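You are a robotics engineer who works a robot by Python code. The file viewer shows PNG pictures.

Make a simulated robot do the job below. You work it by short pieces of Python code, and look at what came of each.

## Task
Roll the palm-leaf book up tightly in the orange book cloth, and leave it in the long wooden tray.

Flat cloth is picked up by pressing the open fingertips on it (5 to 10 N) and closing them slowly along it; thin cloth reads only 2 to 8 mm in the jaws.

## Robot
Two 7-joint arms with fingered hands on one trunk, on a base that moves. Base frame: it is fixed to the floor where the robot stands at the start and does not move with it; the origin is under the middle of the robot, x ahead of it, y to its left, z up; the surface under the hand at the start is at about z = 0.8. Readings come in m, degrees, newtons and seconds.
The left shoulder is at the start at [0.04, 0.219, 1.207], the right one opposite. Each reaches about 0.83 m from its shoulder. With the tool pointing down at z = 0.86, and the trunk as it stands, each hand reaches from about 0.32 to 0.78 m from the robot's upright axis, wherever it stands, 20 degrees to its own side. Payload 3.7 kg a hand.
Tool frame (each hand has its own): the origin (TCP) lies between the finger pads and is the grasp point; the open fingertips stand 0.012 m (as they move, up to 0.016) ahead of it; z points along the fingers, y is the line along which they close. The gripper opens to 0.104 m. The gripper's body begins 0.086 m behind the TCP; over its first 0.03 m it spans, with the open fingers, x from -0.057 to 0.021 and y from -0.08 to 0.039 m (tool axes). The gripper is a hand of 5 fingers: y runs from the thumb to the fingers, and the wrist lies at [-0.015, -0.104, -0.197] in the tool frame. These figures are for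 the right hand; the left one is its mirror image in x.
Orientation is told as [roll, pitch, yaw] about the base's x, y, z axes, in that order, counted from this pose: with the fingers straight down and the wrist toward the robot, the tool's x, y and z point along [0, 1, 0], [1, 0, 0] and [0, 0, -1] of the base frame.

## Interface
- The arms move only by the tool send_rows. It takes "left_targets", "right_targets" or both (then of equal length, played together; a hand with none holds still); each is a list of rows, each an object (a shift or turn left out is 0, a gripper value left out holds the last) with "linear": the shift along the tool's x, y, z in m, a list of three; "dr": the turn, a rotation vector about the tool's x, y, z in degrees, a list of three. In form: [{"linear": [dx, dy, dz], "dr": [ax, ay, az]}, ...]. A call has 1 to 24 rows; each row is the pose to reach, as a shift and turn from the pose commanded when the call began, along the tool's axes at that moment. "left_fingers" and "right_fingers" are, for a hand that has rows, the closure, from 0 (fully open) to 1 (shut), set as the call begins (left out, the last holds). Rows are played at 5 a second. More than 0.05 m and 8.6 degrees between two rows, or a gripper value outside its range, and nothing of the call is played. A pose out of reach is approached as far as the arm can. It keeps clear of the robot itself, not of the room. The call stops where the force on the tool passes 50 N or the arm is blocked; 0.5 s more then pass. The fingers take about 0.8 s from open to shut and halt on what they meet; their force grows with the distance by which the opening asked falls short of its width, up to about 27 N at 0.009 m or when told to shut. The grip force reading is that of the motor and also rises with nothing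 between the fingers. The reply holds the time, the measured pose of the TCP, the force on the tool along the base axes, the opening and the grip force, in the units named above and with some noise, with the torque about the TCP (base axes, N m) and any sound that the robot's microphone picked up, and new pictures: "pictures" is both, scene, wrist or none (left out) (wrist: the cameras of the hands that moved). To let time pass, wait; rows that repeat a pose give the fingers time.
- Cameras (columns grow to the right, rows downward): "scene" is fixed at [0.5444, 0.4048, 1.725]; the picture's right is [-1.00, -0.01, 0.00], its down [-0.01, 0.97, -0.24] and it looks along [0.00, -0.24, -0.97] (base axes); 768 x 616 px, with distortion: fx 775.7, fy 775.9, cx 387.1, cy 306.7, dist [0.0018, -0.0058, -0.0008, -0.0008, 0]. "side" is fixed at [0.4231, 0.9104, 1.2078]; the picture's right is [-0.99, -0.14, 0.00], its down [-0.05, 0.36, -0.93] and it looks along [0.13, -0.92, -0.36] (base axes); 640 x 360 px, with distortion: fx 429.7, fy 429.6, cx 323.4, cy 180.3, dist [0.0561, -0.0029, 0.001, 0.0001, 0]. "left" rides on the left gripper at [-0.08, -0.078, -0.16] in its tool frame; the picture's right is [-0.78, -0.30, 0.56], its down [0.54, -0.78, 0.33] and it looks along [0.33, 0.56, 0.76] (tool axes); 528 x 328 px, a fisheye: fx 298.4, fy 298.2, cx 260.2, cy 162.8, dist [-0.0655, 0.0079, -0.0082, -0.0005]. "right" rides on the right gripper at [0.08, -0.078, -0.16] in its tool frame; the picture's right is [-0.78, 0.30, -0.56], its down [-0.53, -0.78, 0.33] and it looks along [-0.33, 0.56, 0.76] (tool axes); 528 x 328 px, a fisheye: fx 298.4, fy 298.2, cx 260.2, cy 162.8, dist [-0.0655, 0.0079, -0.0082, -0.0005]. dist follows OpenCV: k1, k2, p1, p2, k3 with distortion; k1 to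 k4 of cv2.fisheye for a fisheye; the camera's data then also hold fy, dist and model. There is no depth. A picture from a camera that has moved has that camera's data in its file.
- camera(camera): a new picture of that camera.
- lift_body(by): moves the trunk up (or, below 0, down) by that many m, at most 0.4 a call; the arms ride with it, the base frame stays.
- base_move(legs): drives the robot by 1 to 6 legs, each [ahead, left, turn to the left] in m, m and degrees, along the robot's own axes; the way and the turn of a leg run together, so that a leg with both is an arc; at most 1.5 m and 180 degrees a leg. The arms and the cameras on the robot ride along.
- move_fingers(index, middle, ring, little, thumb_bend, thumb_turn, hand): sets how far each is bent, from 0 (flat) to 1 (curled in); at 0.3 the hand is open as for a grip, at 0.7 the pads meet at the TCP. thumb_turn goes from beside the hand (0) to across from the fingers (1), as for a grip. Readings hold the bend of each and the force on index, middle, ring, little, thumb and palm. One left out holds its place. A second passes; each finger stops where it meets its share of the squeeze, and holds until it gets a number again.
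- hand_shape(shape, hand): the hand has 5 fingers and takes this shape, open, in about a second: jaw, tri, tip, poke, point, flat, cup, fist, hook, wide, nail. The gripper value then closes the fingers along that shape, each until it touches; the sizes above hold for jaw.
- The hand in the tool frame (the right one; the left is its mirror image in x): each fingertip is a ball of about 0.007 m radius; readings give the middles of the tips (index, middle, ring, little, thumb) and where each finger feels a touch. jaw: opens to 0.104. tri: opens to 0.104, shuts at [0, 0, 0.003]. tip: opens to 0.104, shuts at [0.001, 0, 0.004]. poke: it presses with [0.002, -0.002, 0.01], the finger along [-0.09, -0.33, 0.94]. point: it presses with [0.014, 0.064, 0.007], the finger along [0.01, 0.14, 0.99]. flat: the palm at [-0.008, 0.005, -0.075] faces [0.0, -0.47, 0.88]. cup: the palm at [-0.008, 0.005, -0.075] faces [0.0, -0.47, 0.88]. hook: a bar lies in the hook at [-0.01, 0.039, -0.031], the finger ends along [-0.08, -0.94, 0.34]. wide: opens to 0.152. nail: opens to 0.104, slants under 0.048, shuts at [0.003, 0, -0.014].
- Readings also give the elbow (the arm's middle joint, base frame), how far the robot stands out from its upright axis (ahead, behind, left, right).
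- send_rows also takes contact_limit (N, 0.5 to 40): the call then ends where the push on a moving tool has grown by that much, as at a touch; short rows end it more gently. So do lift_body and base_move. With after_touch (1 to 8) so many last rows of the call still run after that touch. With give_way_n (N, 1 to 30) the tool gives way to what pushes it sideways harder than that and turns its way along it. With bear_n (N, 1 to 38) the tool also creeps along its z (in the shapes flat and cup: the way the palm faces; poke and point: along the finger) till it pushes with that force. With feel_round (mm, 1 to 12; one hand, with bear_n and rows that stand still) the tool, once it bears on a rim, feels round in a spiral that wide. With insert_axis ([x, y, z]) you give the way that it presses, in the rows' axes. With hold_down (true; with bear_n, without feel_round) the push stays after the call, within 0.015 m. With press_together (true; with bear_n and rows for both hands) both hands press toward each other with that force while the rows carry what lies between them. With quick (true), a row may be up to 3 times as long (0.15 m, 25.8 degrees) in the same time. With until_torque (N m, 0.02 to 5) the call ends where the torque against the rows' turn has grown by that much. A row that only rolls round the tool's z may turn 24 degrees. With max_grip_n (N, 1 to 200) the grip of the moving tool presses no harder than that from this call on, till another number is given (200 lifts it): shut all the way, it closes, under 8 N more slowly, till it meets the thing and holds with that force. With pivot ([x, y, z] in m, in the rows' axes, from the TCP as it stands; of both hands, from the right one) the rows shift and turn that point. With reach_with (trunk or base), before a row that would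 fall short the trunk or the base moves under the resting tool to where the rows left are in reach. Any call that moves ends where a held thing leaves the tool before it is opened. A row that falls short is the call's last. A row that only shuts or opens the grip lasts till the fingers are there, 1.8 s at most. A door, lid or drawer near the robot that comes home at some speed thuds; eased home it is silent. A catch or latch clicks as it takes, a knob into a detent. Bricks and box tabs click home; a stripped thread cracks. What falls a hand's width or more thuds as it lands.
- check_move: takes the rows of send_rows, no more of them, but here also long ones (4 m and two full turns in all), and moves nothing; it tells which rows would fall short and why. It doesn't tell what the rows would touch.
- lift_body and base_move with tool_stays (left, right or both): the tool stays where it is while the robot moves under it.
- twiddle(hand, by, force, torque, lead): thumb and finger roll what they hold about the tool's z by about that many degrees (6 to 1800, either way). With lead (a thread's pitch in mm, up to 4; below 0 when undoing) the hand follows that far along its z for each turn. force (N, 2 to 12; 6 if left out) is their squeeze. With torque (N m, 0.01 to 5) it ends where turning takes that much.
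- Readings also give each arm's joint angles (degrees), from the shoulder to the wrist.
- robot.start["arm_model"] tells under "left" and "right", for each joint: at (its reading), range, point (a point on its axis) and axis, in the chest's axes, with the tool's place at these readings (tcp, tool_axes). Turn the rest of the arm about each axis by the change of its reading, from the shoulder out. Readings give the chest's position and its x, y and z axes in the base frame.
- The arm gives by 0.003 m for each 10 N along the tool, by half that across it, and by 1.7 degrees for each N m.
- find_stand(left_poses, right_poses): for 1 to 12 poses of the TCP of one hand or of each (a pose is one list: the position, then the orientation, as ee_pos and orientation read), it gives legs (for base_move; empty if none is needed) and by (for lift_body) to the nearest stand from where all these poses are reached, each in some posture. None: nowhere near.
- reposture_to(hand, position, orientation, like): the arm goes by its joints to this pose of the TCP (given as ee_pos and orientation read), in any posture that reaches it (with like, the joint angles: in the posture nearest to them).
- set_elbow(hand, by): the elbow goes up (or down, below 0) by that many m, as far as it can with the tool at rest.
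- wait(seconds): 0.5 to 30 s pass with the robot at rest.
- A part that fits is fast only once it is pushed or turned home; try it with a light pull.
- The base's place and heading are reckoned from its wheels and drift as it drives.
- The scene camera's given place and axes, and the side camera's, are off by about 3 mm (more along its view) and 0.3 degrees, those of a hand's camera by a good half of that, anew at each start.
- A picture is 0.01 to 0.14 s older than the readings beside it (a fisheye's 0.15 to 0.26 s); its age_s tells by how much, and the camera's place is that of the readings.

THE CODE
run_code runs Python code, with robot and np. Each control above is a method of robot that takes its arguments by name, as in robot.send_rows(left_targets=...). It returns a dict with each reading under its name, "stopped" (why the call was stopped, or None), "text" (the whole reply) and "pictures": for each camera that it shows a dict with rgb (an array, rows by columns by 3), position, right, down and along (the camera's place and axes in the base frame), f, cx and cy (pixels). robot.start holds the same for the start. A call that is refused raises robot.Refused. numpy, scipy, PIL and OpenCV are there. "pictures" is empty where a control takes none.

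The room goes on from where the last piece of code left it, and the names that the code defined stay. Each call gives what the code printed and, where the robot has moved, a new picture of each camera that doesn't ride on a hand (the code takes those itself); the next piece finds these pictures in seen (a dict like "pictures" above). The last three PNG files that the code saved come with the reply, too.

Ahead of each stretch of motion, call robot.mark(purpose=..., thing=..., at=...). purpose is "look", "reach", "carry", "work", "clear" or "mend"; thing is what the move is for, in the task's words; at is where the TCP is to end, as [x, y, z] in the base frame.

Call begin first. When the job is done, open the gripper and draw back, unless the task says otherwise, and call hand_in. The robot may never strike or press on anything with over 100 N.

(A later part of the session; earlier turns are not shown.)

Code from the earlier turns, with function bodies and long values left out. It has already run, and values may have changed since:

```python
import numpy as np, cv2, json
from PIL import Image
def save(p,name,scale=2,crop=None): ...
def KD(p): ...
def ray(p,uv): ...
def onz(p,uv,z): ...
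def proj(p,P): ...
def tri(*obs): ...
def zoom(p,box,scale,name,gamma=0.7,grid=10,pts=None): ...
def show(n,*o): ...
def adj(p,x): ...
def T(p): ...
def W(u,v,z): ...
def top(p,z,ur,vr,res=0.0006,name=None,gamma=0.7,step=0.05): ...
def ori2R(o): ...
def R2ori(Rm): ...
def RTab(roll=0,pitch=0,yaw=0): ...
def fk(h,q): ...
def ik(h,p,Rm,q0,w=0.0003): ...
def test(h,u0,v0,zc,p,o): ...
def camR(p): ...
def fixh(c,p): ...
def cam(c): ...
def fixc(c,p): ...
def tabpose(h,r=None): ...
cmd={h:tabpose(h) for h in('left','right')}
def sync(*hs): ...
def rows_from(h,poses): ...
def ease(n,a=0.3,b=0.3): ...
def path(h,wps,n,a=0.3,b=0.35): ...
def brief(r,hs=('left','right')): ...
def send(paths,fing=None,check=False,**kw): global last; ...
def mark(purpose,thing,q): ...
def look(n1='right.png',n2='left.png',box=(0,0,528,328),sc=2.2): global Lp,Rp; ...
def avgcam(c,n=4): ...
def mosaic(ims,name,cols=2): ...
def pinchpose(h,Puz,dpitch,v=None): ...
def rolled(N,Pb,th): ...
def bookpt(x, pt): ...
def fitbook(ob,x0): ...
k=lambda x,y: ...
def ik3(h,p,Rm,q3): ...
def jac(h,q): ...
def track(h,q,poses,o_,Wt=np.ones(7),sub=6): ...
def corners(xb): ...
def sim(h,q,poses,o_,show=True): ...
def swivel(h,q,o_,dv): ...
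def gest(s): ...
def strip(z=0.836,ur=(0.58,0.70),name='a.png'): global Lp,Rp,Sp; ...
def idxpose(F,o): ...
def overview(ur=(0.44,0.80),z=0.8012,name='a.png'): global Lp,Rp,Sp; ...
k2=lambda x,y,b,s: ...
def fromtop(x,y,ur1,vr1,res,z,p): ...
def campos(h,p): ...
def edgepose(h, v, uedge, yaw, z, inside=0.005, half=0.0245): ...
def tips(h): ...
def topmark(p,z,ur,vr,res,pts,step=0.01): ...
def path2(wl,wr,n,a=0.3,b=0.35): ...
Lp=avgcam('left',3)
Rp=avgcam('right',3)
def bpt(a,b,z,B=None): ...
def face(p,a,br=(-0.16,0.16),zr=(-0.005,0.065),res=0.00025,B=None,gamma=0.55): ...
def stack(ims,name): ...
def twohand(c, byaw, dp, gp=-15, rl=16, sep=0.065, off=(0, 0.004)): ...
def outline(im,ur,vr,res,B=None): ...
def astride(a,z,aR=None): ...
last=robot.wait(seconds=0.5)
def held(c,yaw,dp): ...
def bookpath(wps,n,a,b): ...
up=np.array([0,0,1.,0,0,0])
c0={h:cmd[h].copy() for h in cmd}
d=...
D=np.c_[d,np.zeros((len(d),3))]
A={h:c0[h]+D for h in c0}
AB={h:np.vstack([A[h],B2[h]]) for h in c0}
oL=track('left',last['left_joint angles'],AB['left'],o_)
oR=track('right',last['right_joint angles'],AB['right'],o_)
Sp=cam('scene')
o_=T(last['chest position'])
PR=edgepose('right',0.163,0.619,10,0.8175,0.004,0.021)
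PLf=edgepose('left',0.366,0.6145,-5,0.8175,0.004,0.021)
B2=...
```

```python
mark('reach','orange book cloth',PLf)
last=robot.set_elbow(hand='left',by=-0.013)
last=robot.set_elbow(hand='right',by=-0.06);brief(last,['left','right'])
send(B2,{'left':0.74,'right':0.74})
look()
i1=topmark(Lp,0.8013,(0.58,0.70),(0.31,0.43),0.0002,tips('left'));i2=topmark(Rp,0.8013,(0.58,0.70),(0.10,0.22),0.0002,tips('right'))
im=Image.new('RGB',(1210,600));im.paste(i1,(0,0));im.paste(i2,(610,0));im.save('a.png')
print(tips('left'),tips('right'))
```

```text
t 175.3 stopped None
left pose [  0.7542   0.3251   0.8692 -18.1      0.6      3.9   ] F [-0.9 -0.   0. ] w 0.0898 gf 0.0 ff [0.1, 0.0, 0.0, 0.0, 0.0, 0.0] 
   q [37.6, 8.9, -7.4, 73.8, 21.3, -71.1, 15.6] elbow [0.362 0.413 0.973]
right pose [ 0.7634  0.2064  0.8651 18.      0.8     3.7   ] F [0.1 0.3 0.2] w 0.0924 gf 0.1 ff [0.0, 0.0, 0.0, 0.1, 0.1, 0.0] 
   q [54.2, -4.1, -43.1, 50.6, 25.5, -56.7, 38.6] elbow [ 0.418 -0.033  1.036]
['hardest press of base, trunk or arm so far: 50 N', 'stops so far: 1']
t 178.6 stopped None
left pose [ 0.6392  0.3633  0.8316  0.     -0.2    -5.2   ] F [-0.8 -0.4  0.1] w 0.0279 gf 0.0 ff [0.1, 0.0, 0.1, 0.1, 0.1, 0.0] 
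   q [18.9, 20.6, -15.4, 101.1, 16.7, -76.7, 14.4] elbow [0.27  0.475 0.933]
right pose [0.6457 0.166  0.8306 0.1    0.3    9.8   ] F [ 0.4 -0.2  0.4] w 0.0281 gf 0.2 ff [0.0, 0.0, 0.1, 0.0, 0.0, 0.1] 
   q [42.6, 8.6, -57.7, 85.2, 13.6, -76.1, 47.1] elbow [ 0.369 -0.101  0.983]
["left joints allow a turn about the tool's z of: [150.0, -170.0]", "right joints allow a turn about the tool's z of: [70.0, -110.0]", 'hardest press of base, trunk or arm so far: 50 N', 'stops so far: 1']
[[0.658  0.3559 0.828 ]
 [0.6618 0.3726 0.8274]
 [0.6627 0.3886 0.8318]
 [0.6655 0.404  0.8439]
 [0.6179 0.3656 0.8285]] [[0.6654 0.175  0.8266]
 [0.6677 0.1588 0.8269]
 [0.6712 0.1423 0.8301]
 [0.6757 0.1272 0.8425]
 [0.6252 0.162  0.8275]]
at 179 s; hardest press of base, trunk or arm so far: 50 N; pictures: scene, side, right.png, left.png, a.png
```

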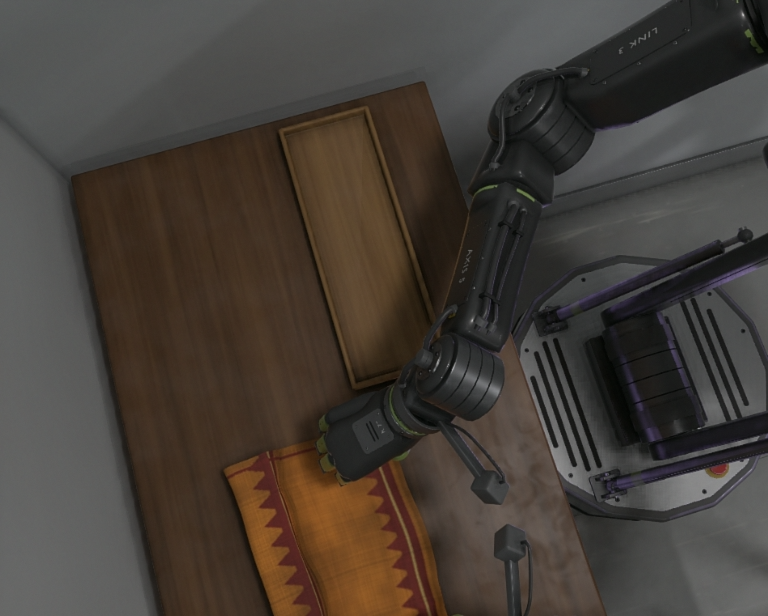

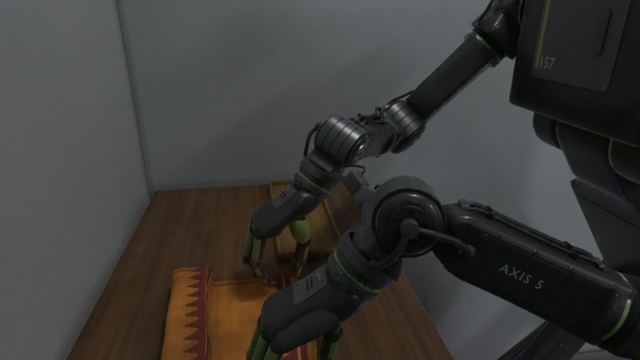

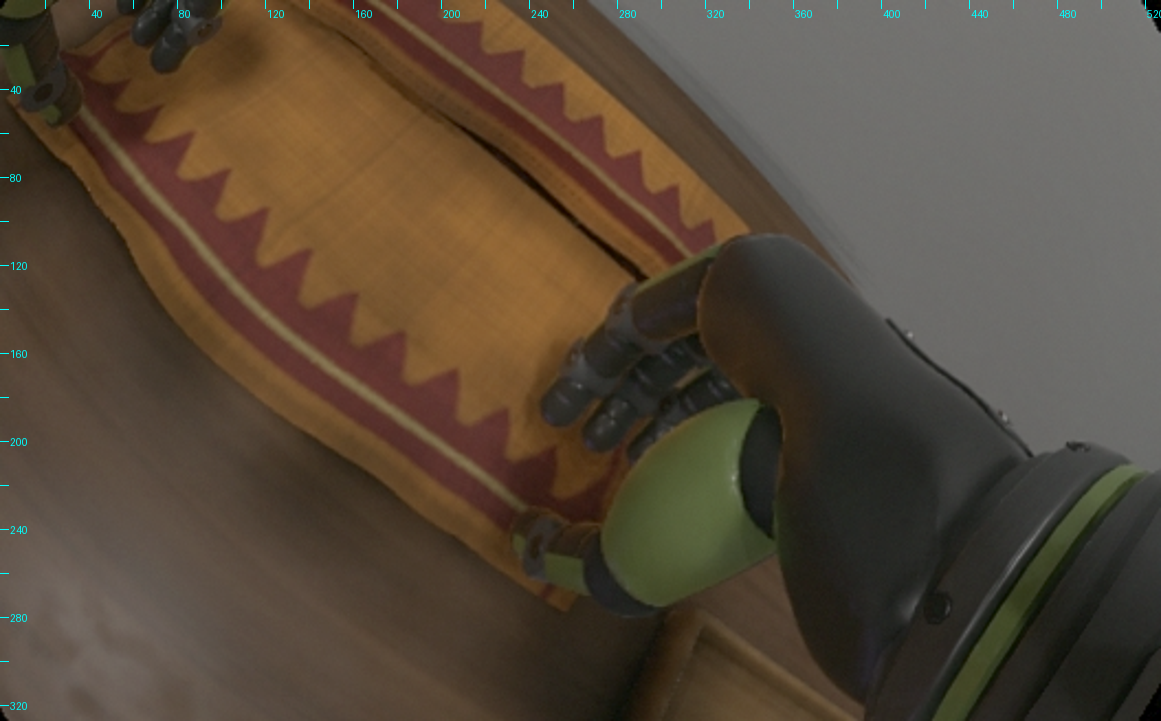

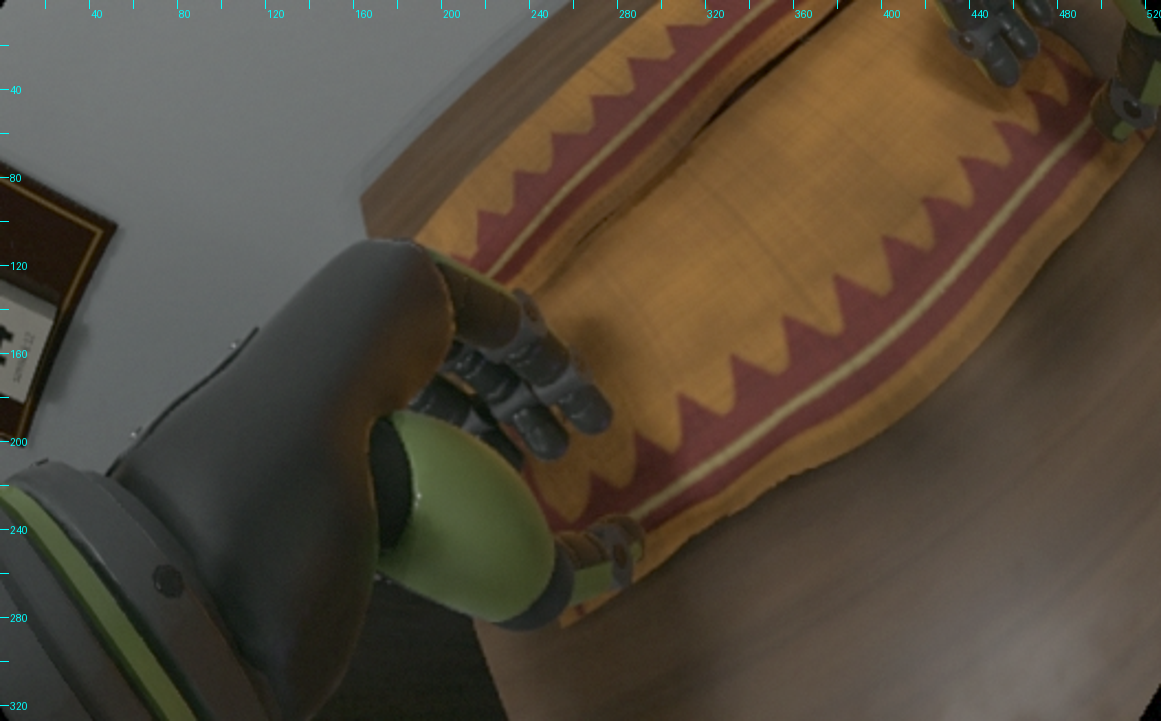

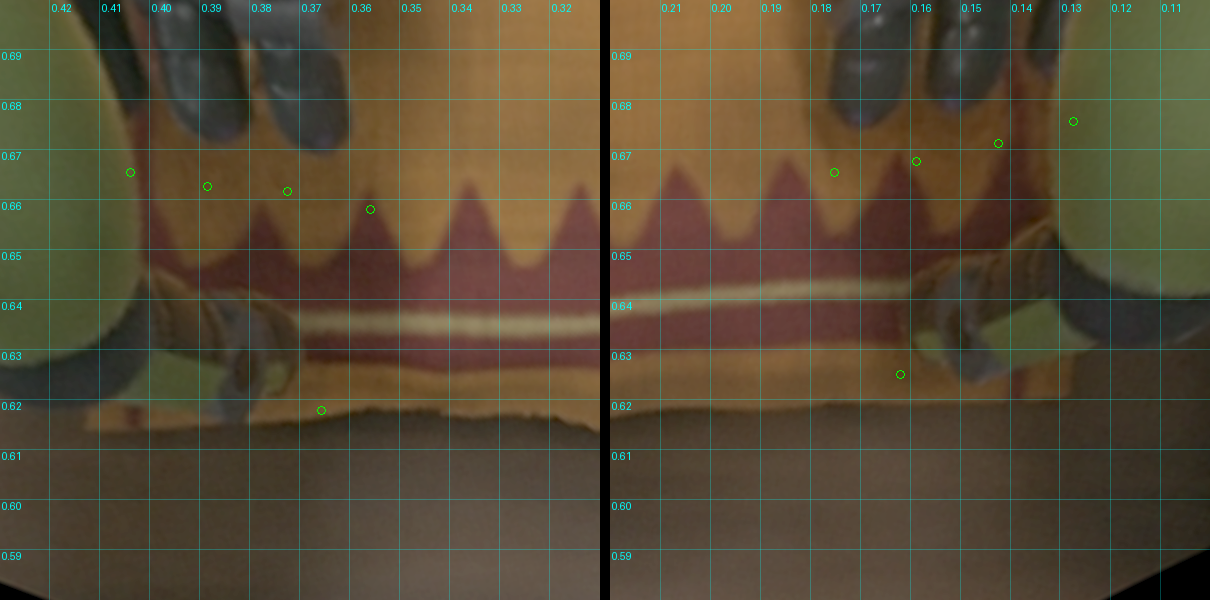

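```python
sync('left','right')
PLf=np.array([0.6435,0.3640,0.8165,0,0,-5]);PR=np.array([0.6460,0.1660,0.8170,0,-0.4,10])
send(path2([PLf],[PR],4,0.3,0.5))
mark('work','orange book cloth',PLf)
send({'left':np.array([PLf]*4),'right':np.array([PR]*4)},bear_n=6)
print(tips('left'),tips('right'))
send({'left':np.array([PLf]*7),'right':np.array([PR]*7)},{'left':1.0,'right':1.0},bear_n=5.5,max_grip_n=7.5)
print(tips('left'),tips('right'))
look()
```

```text
t 179.8 stopped None
left pose [ 0.6432  0.3661  0.8164  0.2     0.4    -5.1   ] F [-0.   0.2 -0.8] w 0.0279 gf 0.1 ff [0.0, 0.0, 0.0, 0.1, 0.0, 0.0] 
   q [18.9, 20.2, -15.9, 97.9, 16.5, -74.3, 13.8] elbow [0.272 0.471 0.934]
right pose [ 0.6448  0.167   0.817  -0.2    -0.2    10.2   ] F [0.9 0.1 0. ] w 0.0281 gf 0.0 ff [0.0, 0.0, 0.0, 0.0, 0.1, 0.1] 
   q [41.6, 8.6, -58.4, 83.7, 12.4, -73.6, 47.0] elbow [ 0.368 -0.098  0.978]
["left joints allow a turn about the tool's z of: [130.0, -160.0]", "right joints allow a turn about the tool's z of: [70.0, -110.0]", 'hardest press of base, trunk or arm so far: 50 N', 'stops so far: 1']
t 181.1 stopped None
left pose [ 0.6452  0.3653  0.8129  0.      0.     -5.1   ] F [-0.8  0.4  7. ] w 0.0275 gf 0.1 ff [1.7, 0.0, 0.1, 0.0, 0.8, 0.0] 
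   q [18.7, 20.0, -16.0, 96.9, 16.2, -72.9, 13.7] elbow [0.269 0.47  0.931]
right pose [ 0.645   0.167   0.8118 -0.1    -0.3    10.2   ] F [-0.4 -1.8  7.1] w 0.027 gf 0.1 ff [0.0, 0.1, 0.0, 0.0, 1.8, 0.1] 
   q [41.3, 8.4, -58.5, 82.7, 12.1, -72.6, 47.0] elbow [ 0.367 -0.099  0.981]
["left joints allow a turn about the tool's z of: [130.0, -150.0]", "right joints allow a turn about the tool's z of: [60.0, -110.0]", 'hardest press of base, trunk or arm so far: 50 N', 'stops so far: 1']
[[0.6637 0.3575 0.8088]
 [0.6659 0.3748 0.8083]
 [0.6687 0.3906 0.813 ]
 [0.6714 0.406  0.8251]
 [0.6238 0.3676 0.8099]] [[0.6647 0.1761 0.808 ]
 [0.6671 0.1599 0.8083]
 [0.6706 0.1435 0.8117]
 [0.6751 0.1284 0.8241]
 [0.6247 0.1624 0.8086]]
t 183.0 stopped None
left pose [ 0.6436  0.3661  0.814  -0.1     0.1    -5.1   ] F [ 0.6 -2.   4.5] w 0.0001 gf 7.1 ff [0.0, 0.0, 0.1, 0.0, 2.3, 0.0] 
   q [18.8, 20.0, -15.9, 97.2, 16.4, -73.3, 13.7] elbow [0.269 0.47  0.931]
right pose [ 0.6455  0.1672  0.8115  0.     -0.2    10.4   ] F [0.5 0.5 2.9] w 0.0 gf 7.3 ff [0.0, 0.0, 0.0, 0.0, 0.1, 0.0] 
   q [41.4, 8.3, -58.4, 82.6, 12.2, -72.6, 46.9] elbow [ 0.367 -0.099  0.981]
["left joints allow a turn about the tool's z of: [130.0, -150.0]", "right joints allow a turn about the tool's z of: [60.0, -100.0]", 'hardest press of base, trunk or arm so far: 50 N', 'stops so far: 1']
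[[0.6459 0.3588 0.8098]
 [0.6465 0.3768 0.8104]
 [0.6445 0.393  0.8137]
 [0.6491 0.4085 0.8266]
 [0.636  0.367  0.8099]] [[0.6464 0.1744 0.8068]
 [0.6468 0.1561 0.8077]
 [0.6506 0.1396 0.8115]
 [0.6554 0.1261 0.8246]
 [0.6422 0.1664 0.8093]]
at 183 s; hardest press of base, trunk or arm so far: 50 N; pictures: scene, side, right.png, left.png
```

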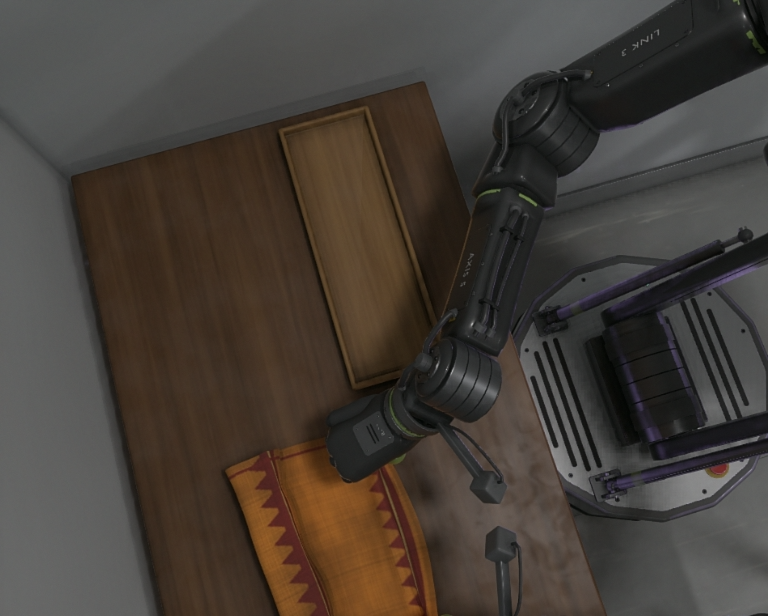

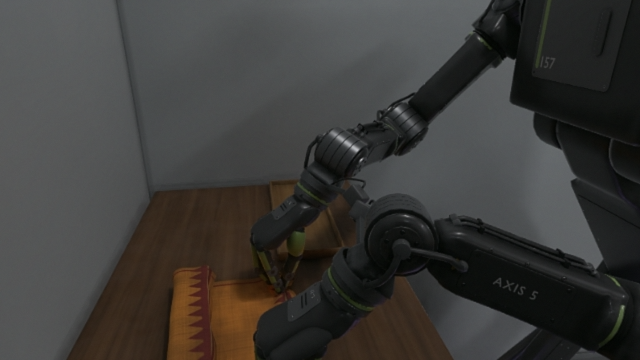

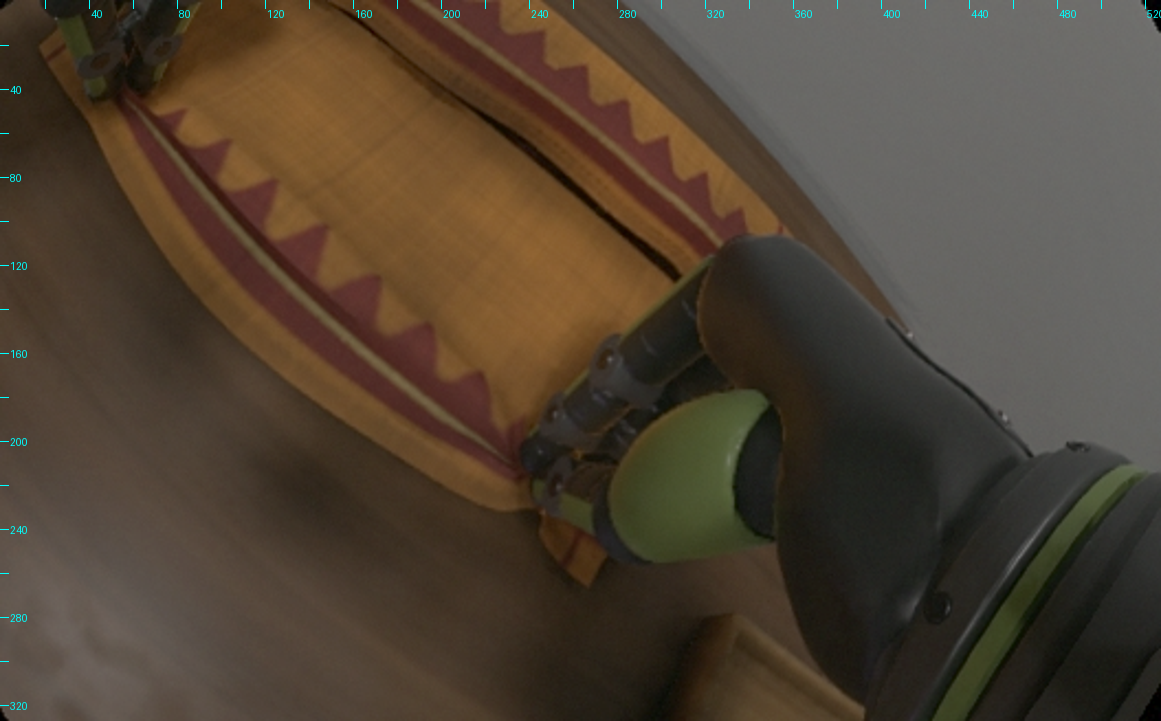

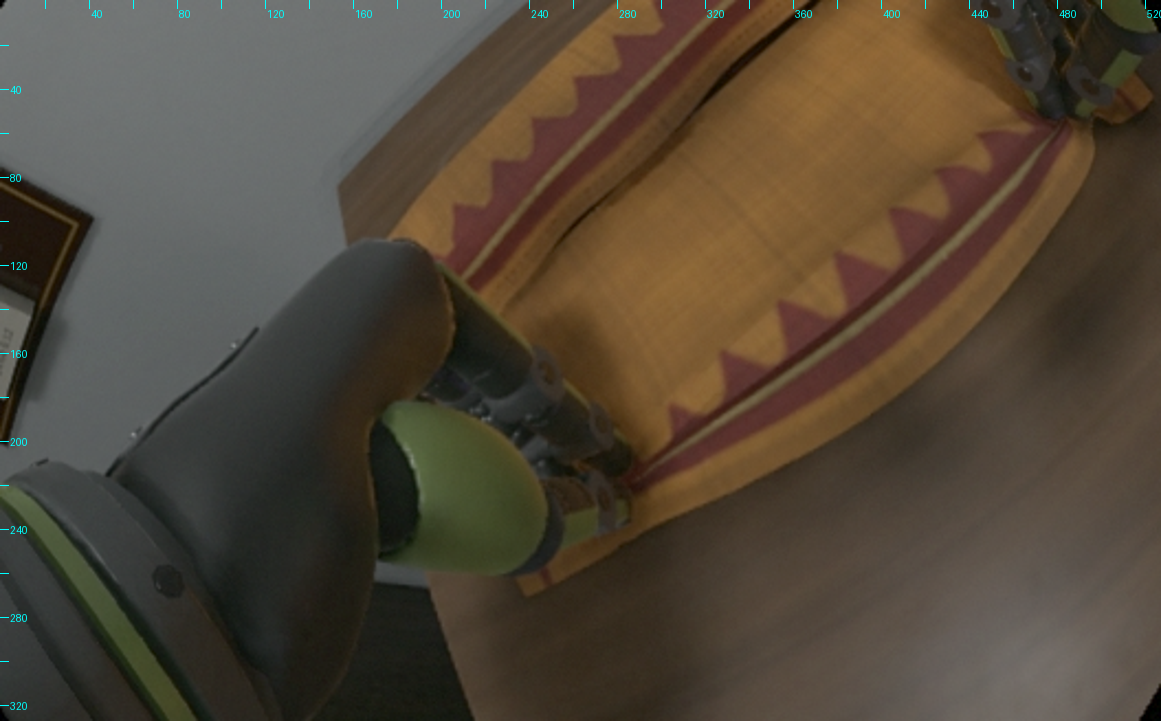

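```python
sync('left','right')
fw=np.array([np.cos(np.radians(3.5)),np.sin(np.radians(3.5)),0,0,0,0])
w3=lambda h:[cmd[h]+a*fw+b*up for a,b in ((0.002,0.010),(0.011,0.034),(0.028,0.058))]
send(path2(w3('left'),w3('right'),7,0.45,0.35))
print(tips('left'),tips('right'))
look();Sp=cam('scene');top(Sp,0.8345,(0.60,0.86),(0.08,0.42),0.0003,'a.png',step=0.02,gamma=0.6)
```

```text
t 185.0 stopped None
left pose [ 0.6719  0.3668  0.8665  0.1     0.2    -5.1   ] F [-0.   0.5 -0.2] w 0.0001 gf 7.2 ff [0.1, 0.0, 0.0, 0.1, 0.1, 0.0] 
   q [27.1, 19.8, -15.5, 96.5, 18.8, -81.0, 12.9] elbow [0.311 0.471 0.953]
right pose [ 0.6732  0.1684  0.8678 -0.2    -0.2    10.3   ] F [-0.8 -0.4 -0.2] w 0.0 gf 8.1 ff [0.0, 0.1, 0.0, 0.0, 0.0, 0.0] 
   q [47.6, 6.5, -55.0, 81.8, 16.7, -77.7, 43.2] elbow [ 0.39  -0.089  1.006]
["left joints allow a turn about the tool's z of: [120.0, -140.0]", "right joints allow a turn about the tool's z of: [70.0, -100.0]", 'hardest press of base, trunk or arm so far: 50 N', 'stops so far: 1']
[[0.6742 0.3595 0.8623]
 [0.6735 0.3773 0.8627]
 [0.6728 0.3938 0.8663]
 [0.6774 0.4092 0.8793]
 [0.6634 0.3673 0.8627]] [[0.6752 0.1751 0.8642]
 [0.6773 0.1576 0.8644]
 [0.6821 0.1423 0.8676]
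 [0.6857 0.1277 0.8809]
 [0.6714 0.1671 0.8658]]
at 187 s; hardest press of base, trunk or arm so far: 50 N; pictures: scene, side, right.png, left.png, a.png
```

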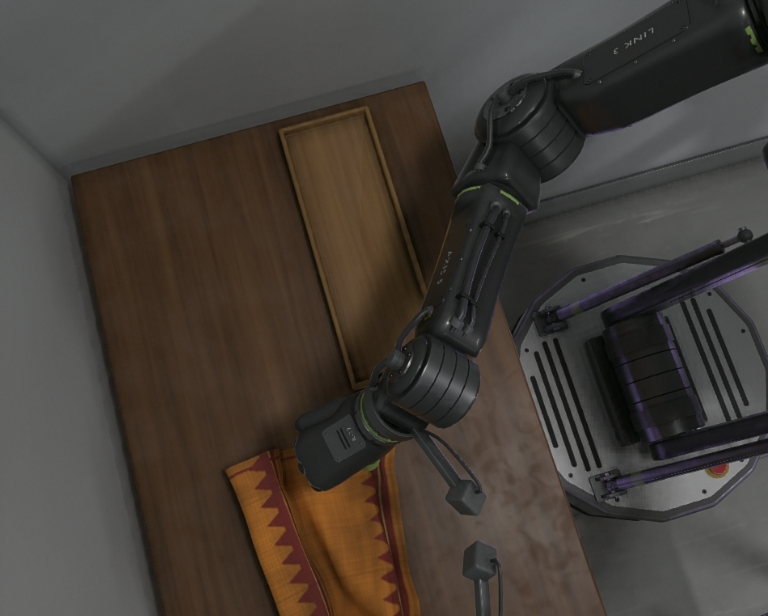

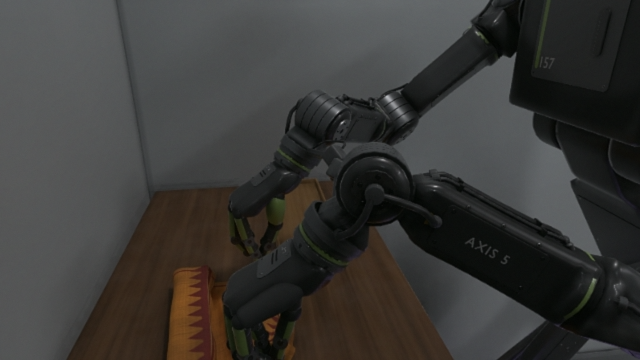

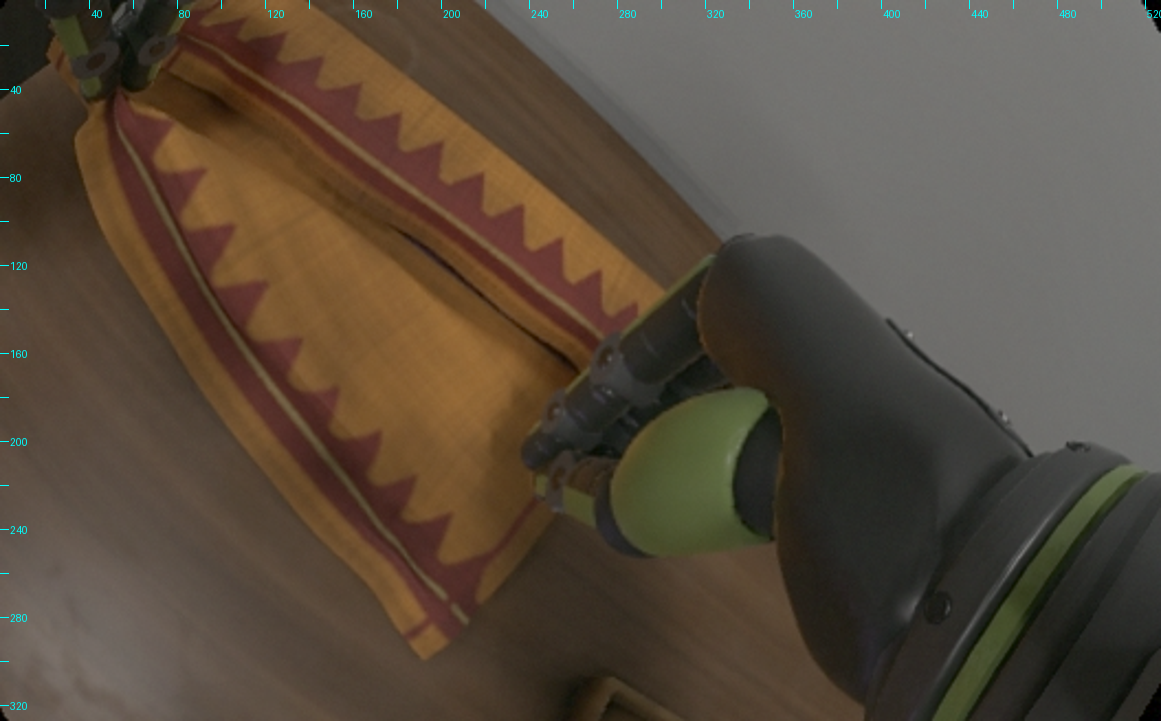

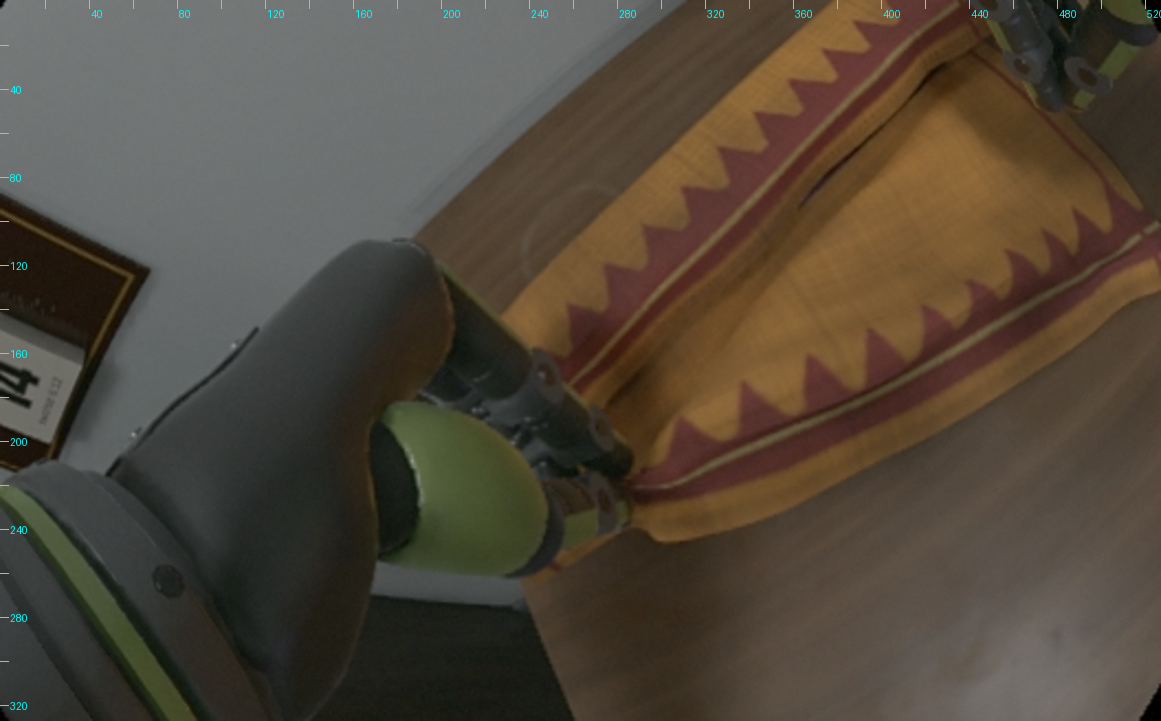

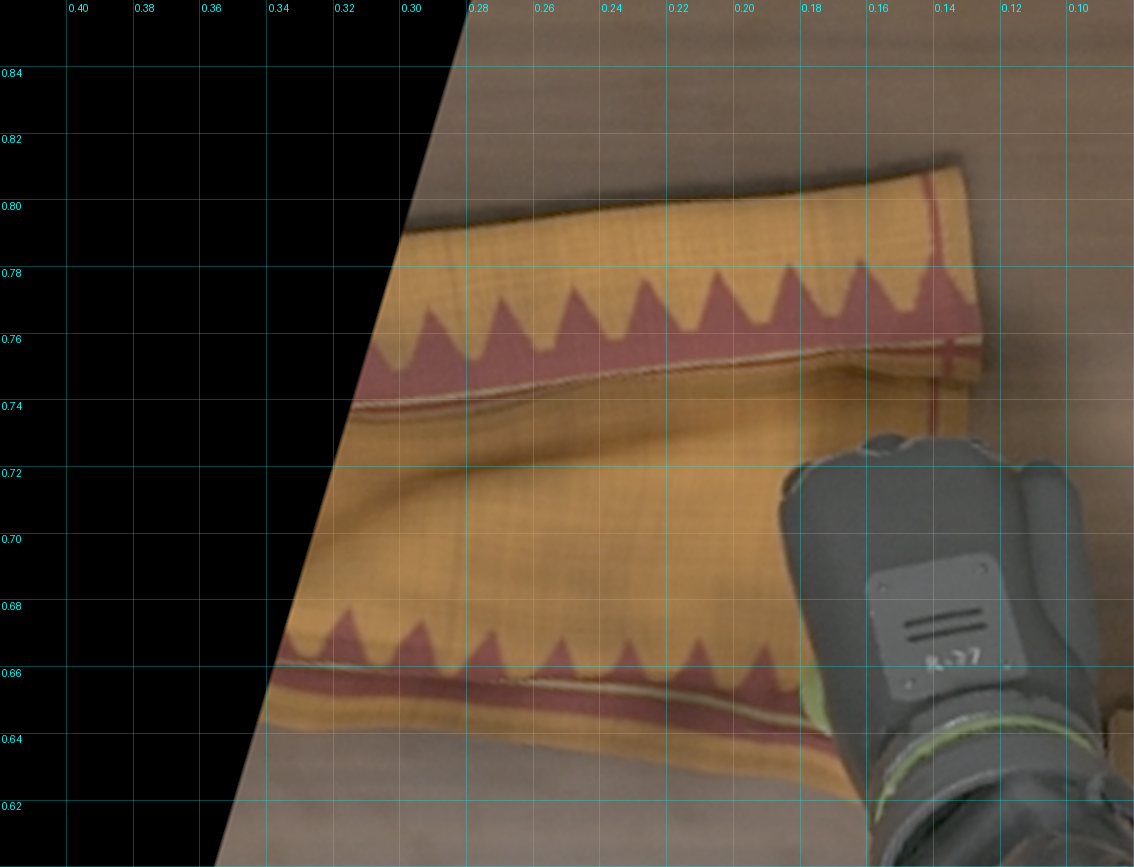

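```python
mark('mend','orange book cloth',[0.648,0.166,0.815,0,0,10])
sync('left','right')
send(path2([[0.656,0.366,0.842,0,0,-5],[0.647,0.3655,0.8195,0,0,-5]],[[0.658,0.167,0.850,0,0,10],[0.650,0.166,0.834,0,-0.3,10]],7,0.35,0.5),{'right':0.65})
look()
i1=topmark(Lp,0.8013,(0.58,0.70),(0.20,0.32),0.0002,tips('left'));i2=topmark(Rp,0.8013,(0.58,0.70),(0.10,0.22),0.0002,tips('right'))
im=Image.new('RGB',(1210,600));im.paste(i1,(0,0));im.paste(i2,(610,0));im.save('a.png')
print(tips('left'),tips('right'))
```

```text
t 189.7 stopped None
left pose [ 0.6465  0.3658  0.8194  0.      0.     -5.    ] F [0.9 0.  0.1] w 0.0001 gf 7.2 ff [0.1, 0.0, 0.0, 0.0, 0.0, 0.0] 
   q [19.3, 20.2, -15.7, 97.8, 16.6, -74.3, 13.7] elbow [0.273 0.476 0.935]
right pose [ 0.65    0.1676  0.8332  0.1    -0.1     9.9   ] F [ 0.  -0.2 -0.3] w 0.0336 gf 0.1 ff [0.2, 0.0, 0.0, 0.1, 0.0, 0.0] 
   q [42.4, 8.1, -56.6, 84.6, 13.0, -75.7, 45.9] elbow [ 0.372 -0.099  0.985]
["left joints allow a turn about the tool's z of: [130.0, -150.0]", "right joints allow a turn about the tool's z of: [70.0, -110.0]", 'hardest press of base, trunk or arm so far: 50 N', 'stops so far: 1']
[[0.6489 0.3585 0.8152]
 [0.6481 0.3763 0.8156]
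 [0.6474 0.3927 0.8191]
 [0.6519 0.4082 0.8321]
 [0.638  0.3663 0.8156]] [[0.6736 0.1778 0.8288]
 [0.6765 0.1612 0.8294]
 [0.6809 0.1446 0.8328]
 [0.6835 0.1313 0.8459]
 [0.6243 0.1626 0.8308]]
at 190 s; hardest press of base, trunk or arm so far: 50 N; pictures: scene, side, right.png, left.png, a.png
```

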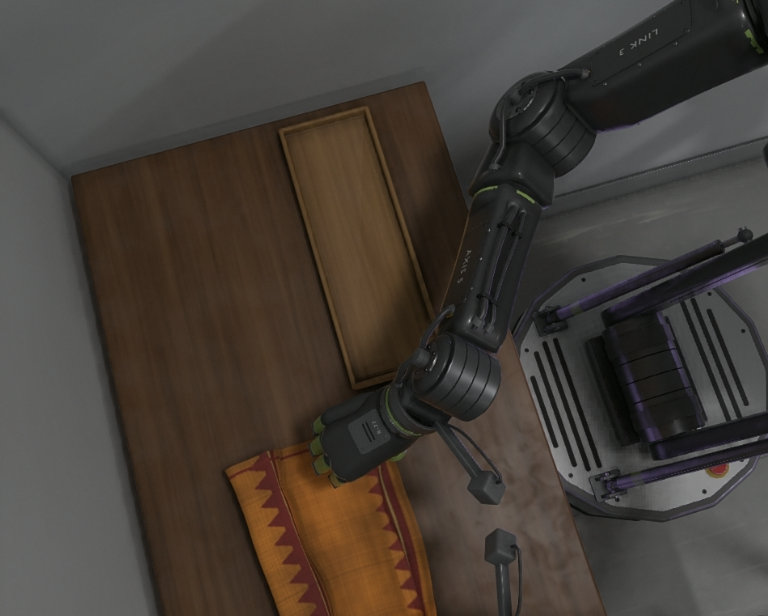

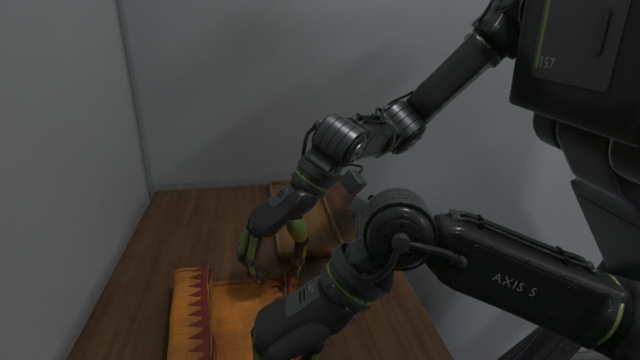

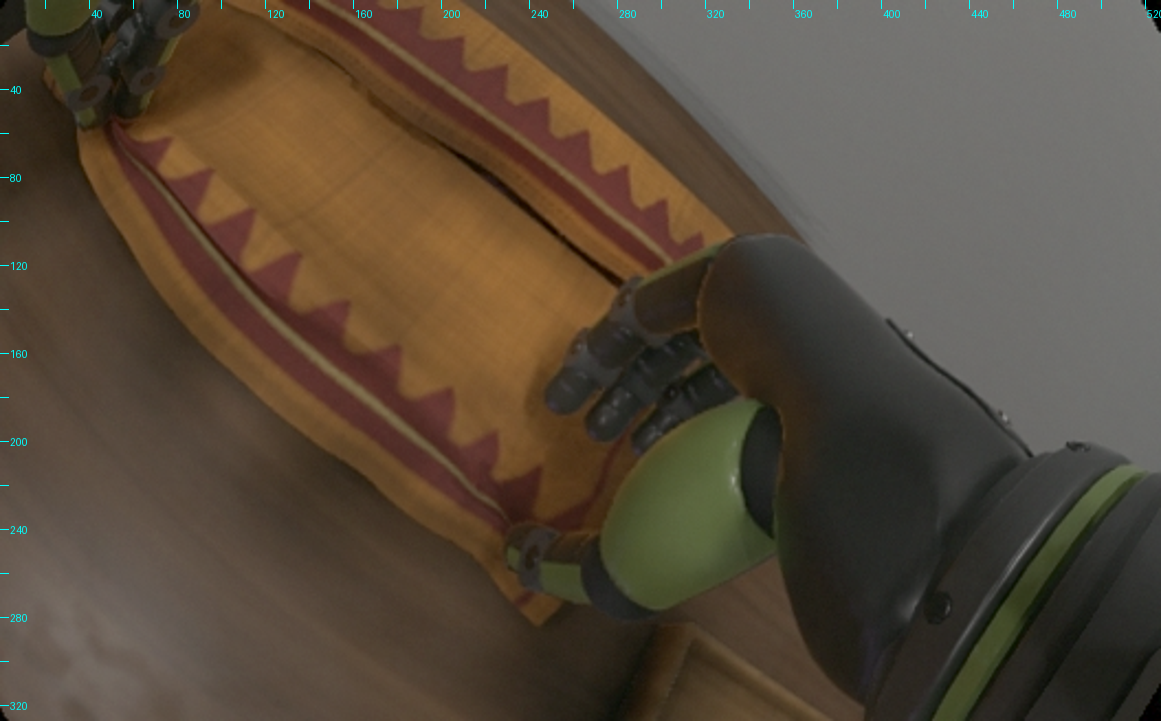

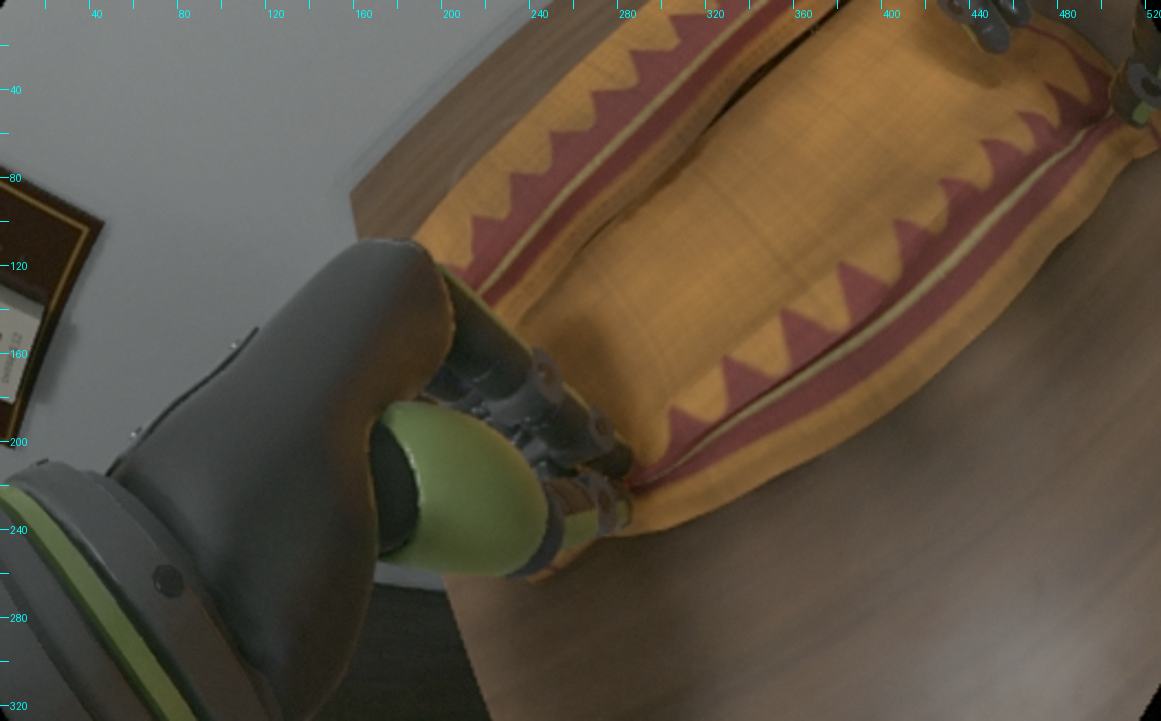

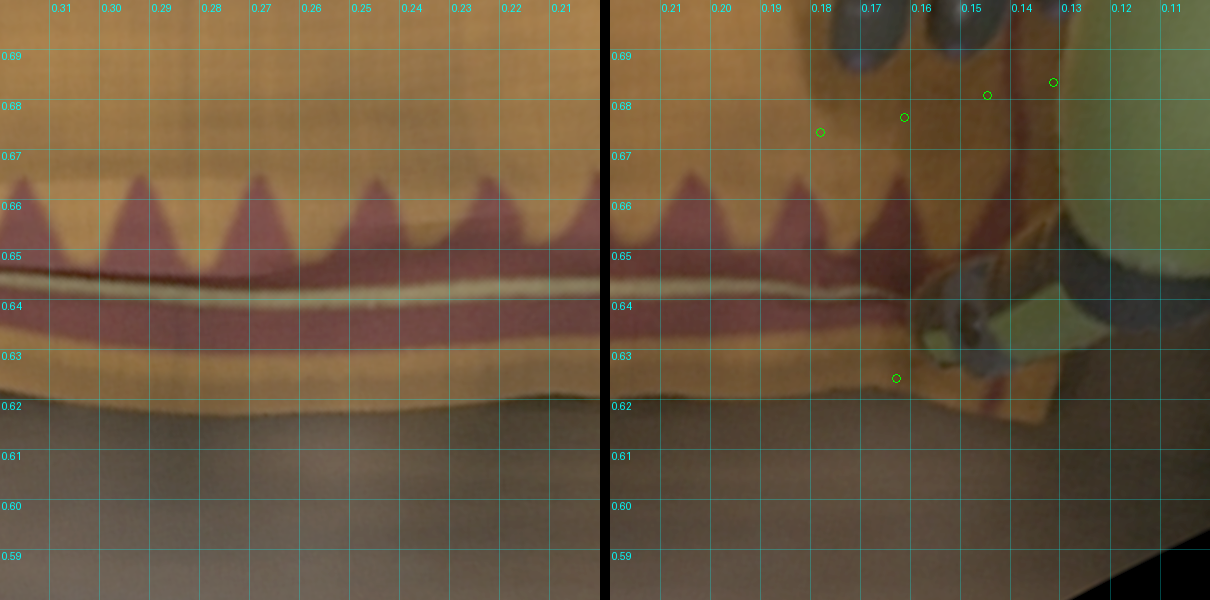

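```python
sync('right')
PR=np.array([0.6512,0.1675,0.8165,0,-0.8,10])
send({'right':path('right',[PR],4,0.3,0.5)})
e=np.r_[0,0,0,ease(4,0.4,0.4)]
send({'right':np.array([PR+0.014*t*fw for t in e])},bear_n=6.5)
print(tips('right'))
send({'right':np.array([cmd['right']]*8)},{'right':1.0},bear_n=6,max_grip_n=7.5)
print(tips('right'))
look()
```

```text
t 190.8 stopped None
right pose [ 0.6511  0.1658  0.8174  0.     -1.2    10.    ] F [-0.2  0.6  0.7] w 0.0336 gf 0.0 ff [0.0, 0.0, 0.0, 0.0, 0.1, 0.0] 
   q [41.1, 8.1, -57.2, 83.0, 11.1, -72.6, 46.5] elbow [ 0.364 -0.097  0.977]
["right joints allow a turn about the tool's z of: [60.0, -100.0]", 'hardest press of base, trunk or arm so far: 50 N', 'stops so far: 1']
t 192.7 stopped None
right pose [ 0.6652  0.1674  0.8113  0.1    -1.1    10.    ] F [-0.2  0.2  5.7] w 0.0348 gf 3.7 ff [0.0, 0.1, 0.0, 0.0, 0.6, 0.0] 
   q [42.3, 6.6, -56.8, 78.1, 11.9, -69.8, 45.2] elbow [ 0.372 -0.09   0.983]
["right joints allow a turn about the tool's z of: [60.0, -90.0]", 'hardest press of base, trunk or arm so far: 50 N', 'stops so far: 1']
[[0.6855 0.1773 0.8077]
 [0.6888 0.1601 0.8088]
 [0.6895 0.1436 0.8115]
 [0.6943 0.1297 0.825 ]
 [0.6442 0.1639 0.8089]]
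t 194.9 stopped None
right pose [ 0.6675  0.1688  0.8108  0.     -1.7    10.    ] F [ 1.5 -0.   5.6] w 0.0114 gf 7.7 ff [0.4, 0.0, 0.0, 0.0, 0.1, 0.0] 
   q [42.1, 6.7, -56.9, 78.0, 11.2, -69.1, 45.5] elbow [ 0.372 -0.09   0.981]
["right joints allow a turn about the tool's z of: [60.0, -100.0]", 'hardest press of base, trunk or arm so far: 50 N', 'stops so far: 1']
[[0.6755 0.176  0.8102]
 [0.6786 0.1598 0.8084]
 [0.6797 0.1423 0.8111]
 [0.6831 0.128  0.8233]
 [0.6615 0.169  0.8103]]
at 195 s; hardest press of base, trunk or arm so far: 50 N; pictures: scene, side, right.png, left.png
```

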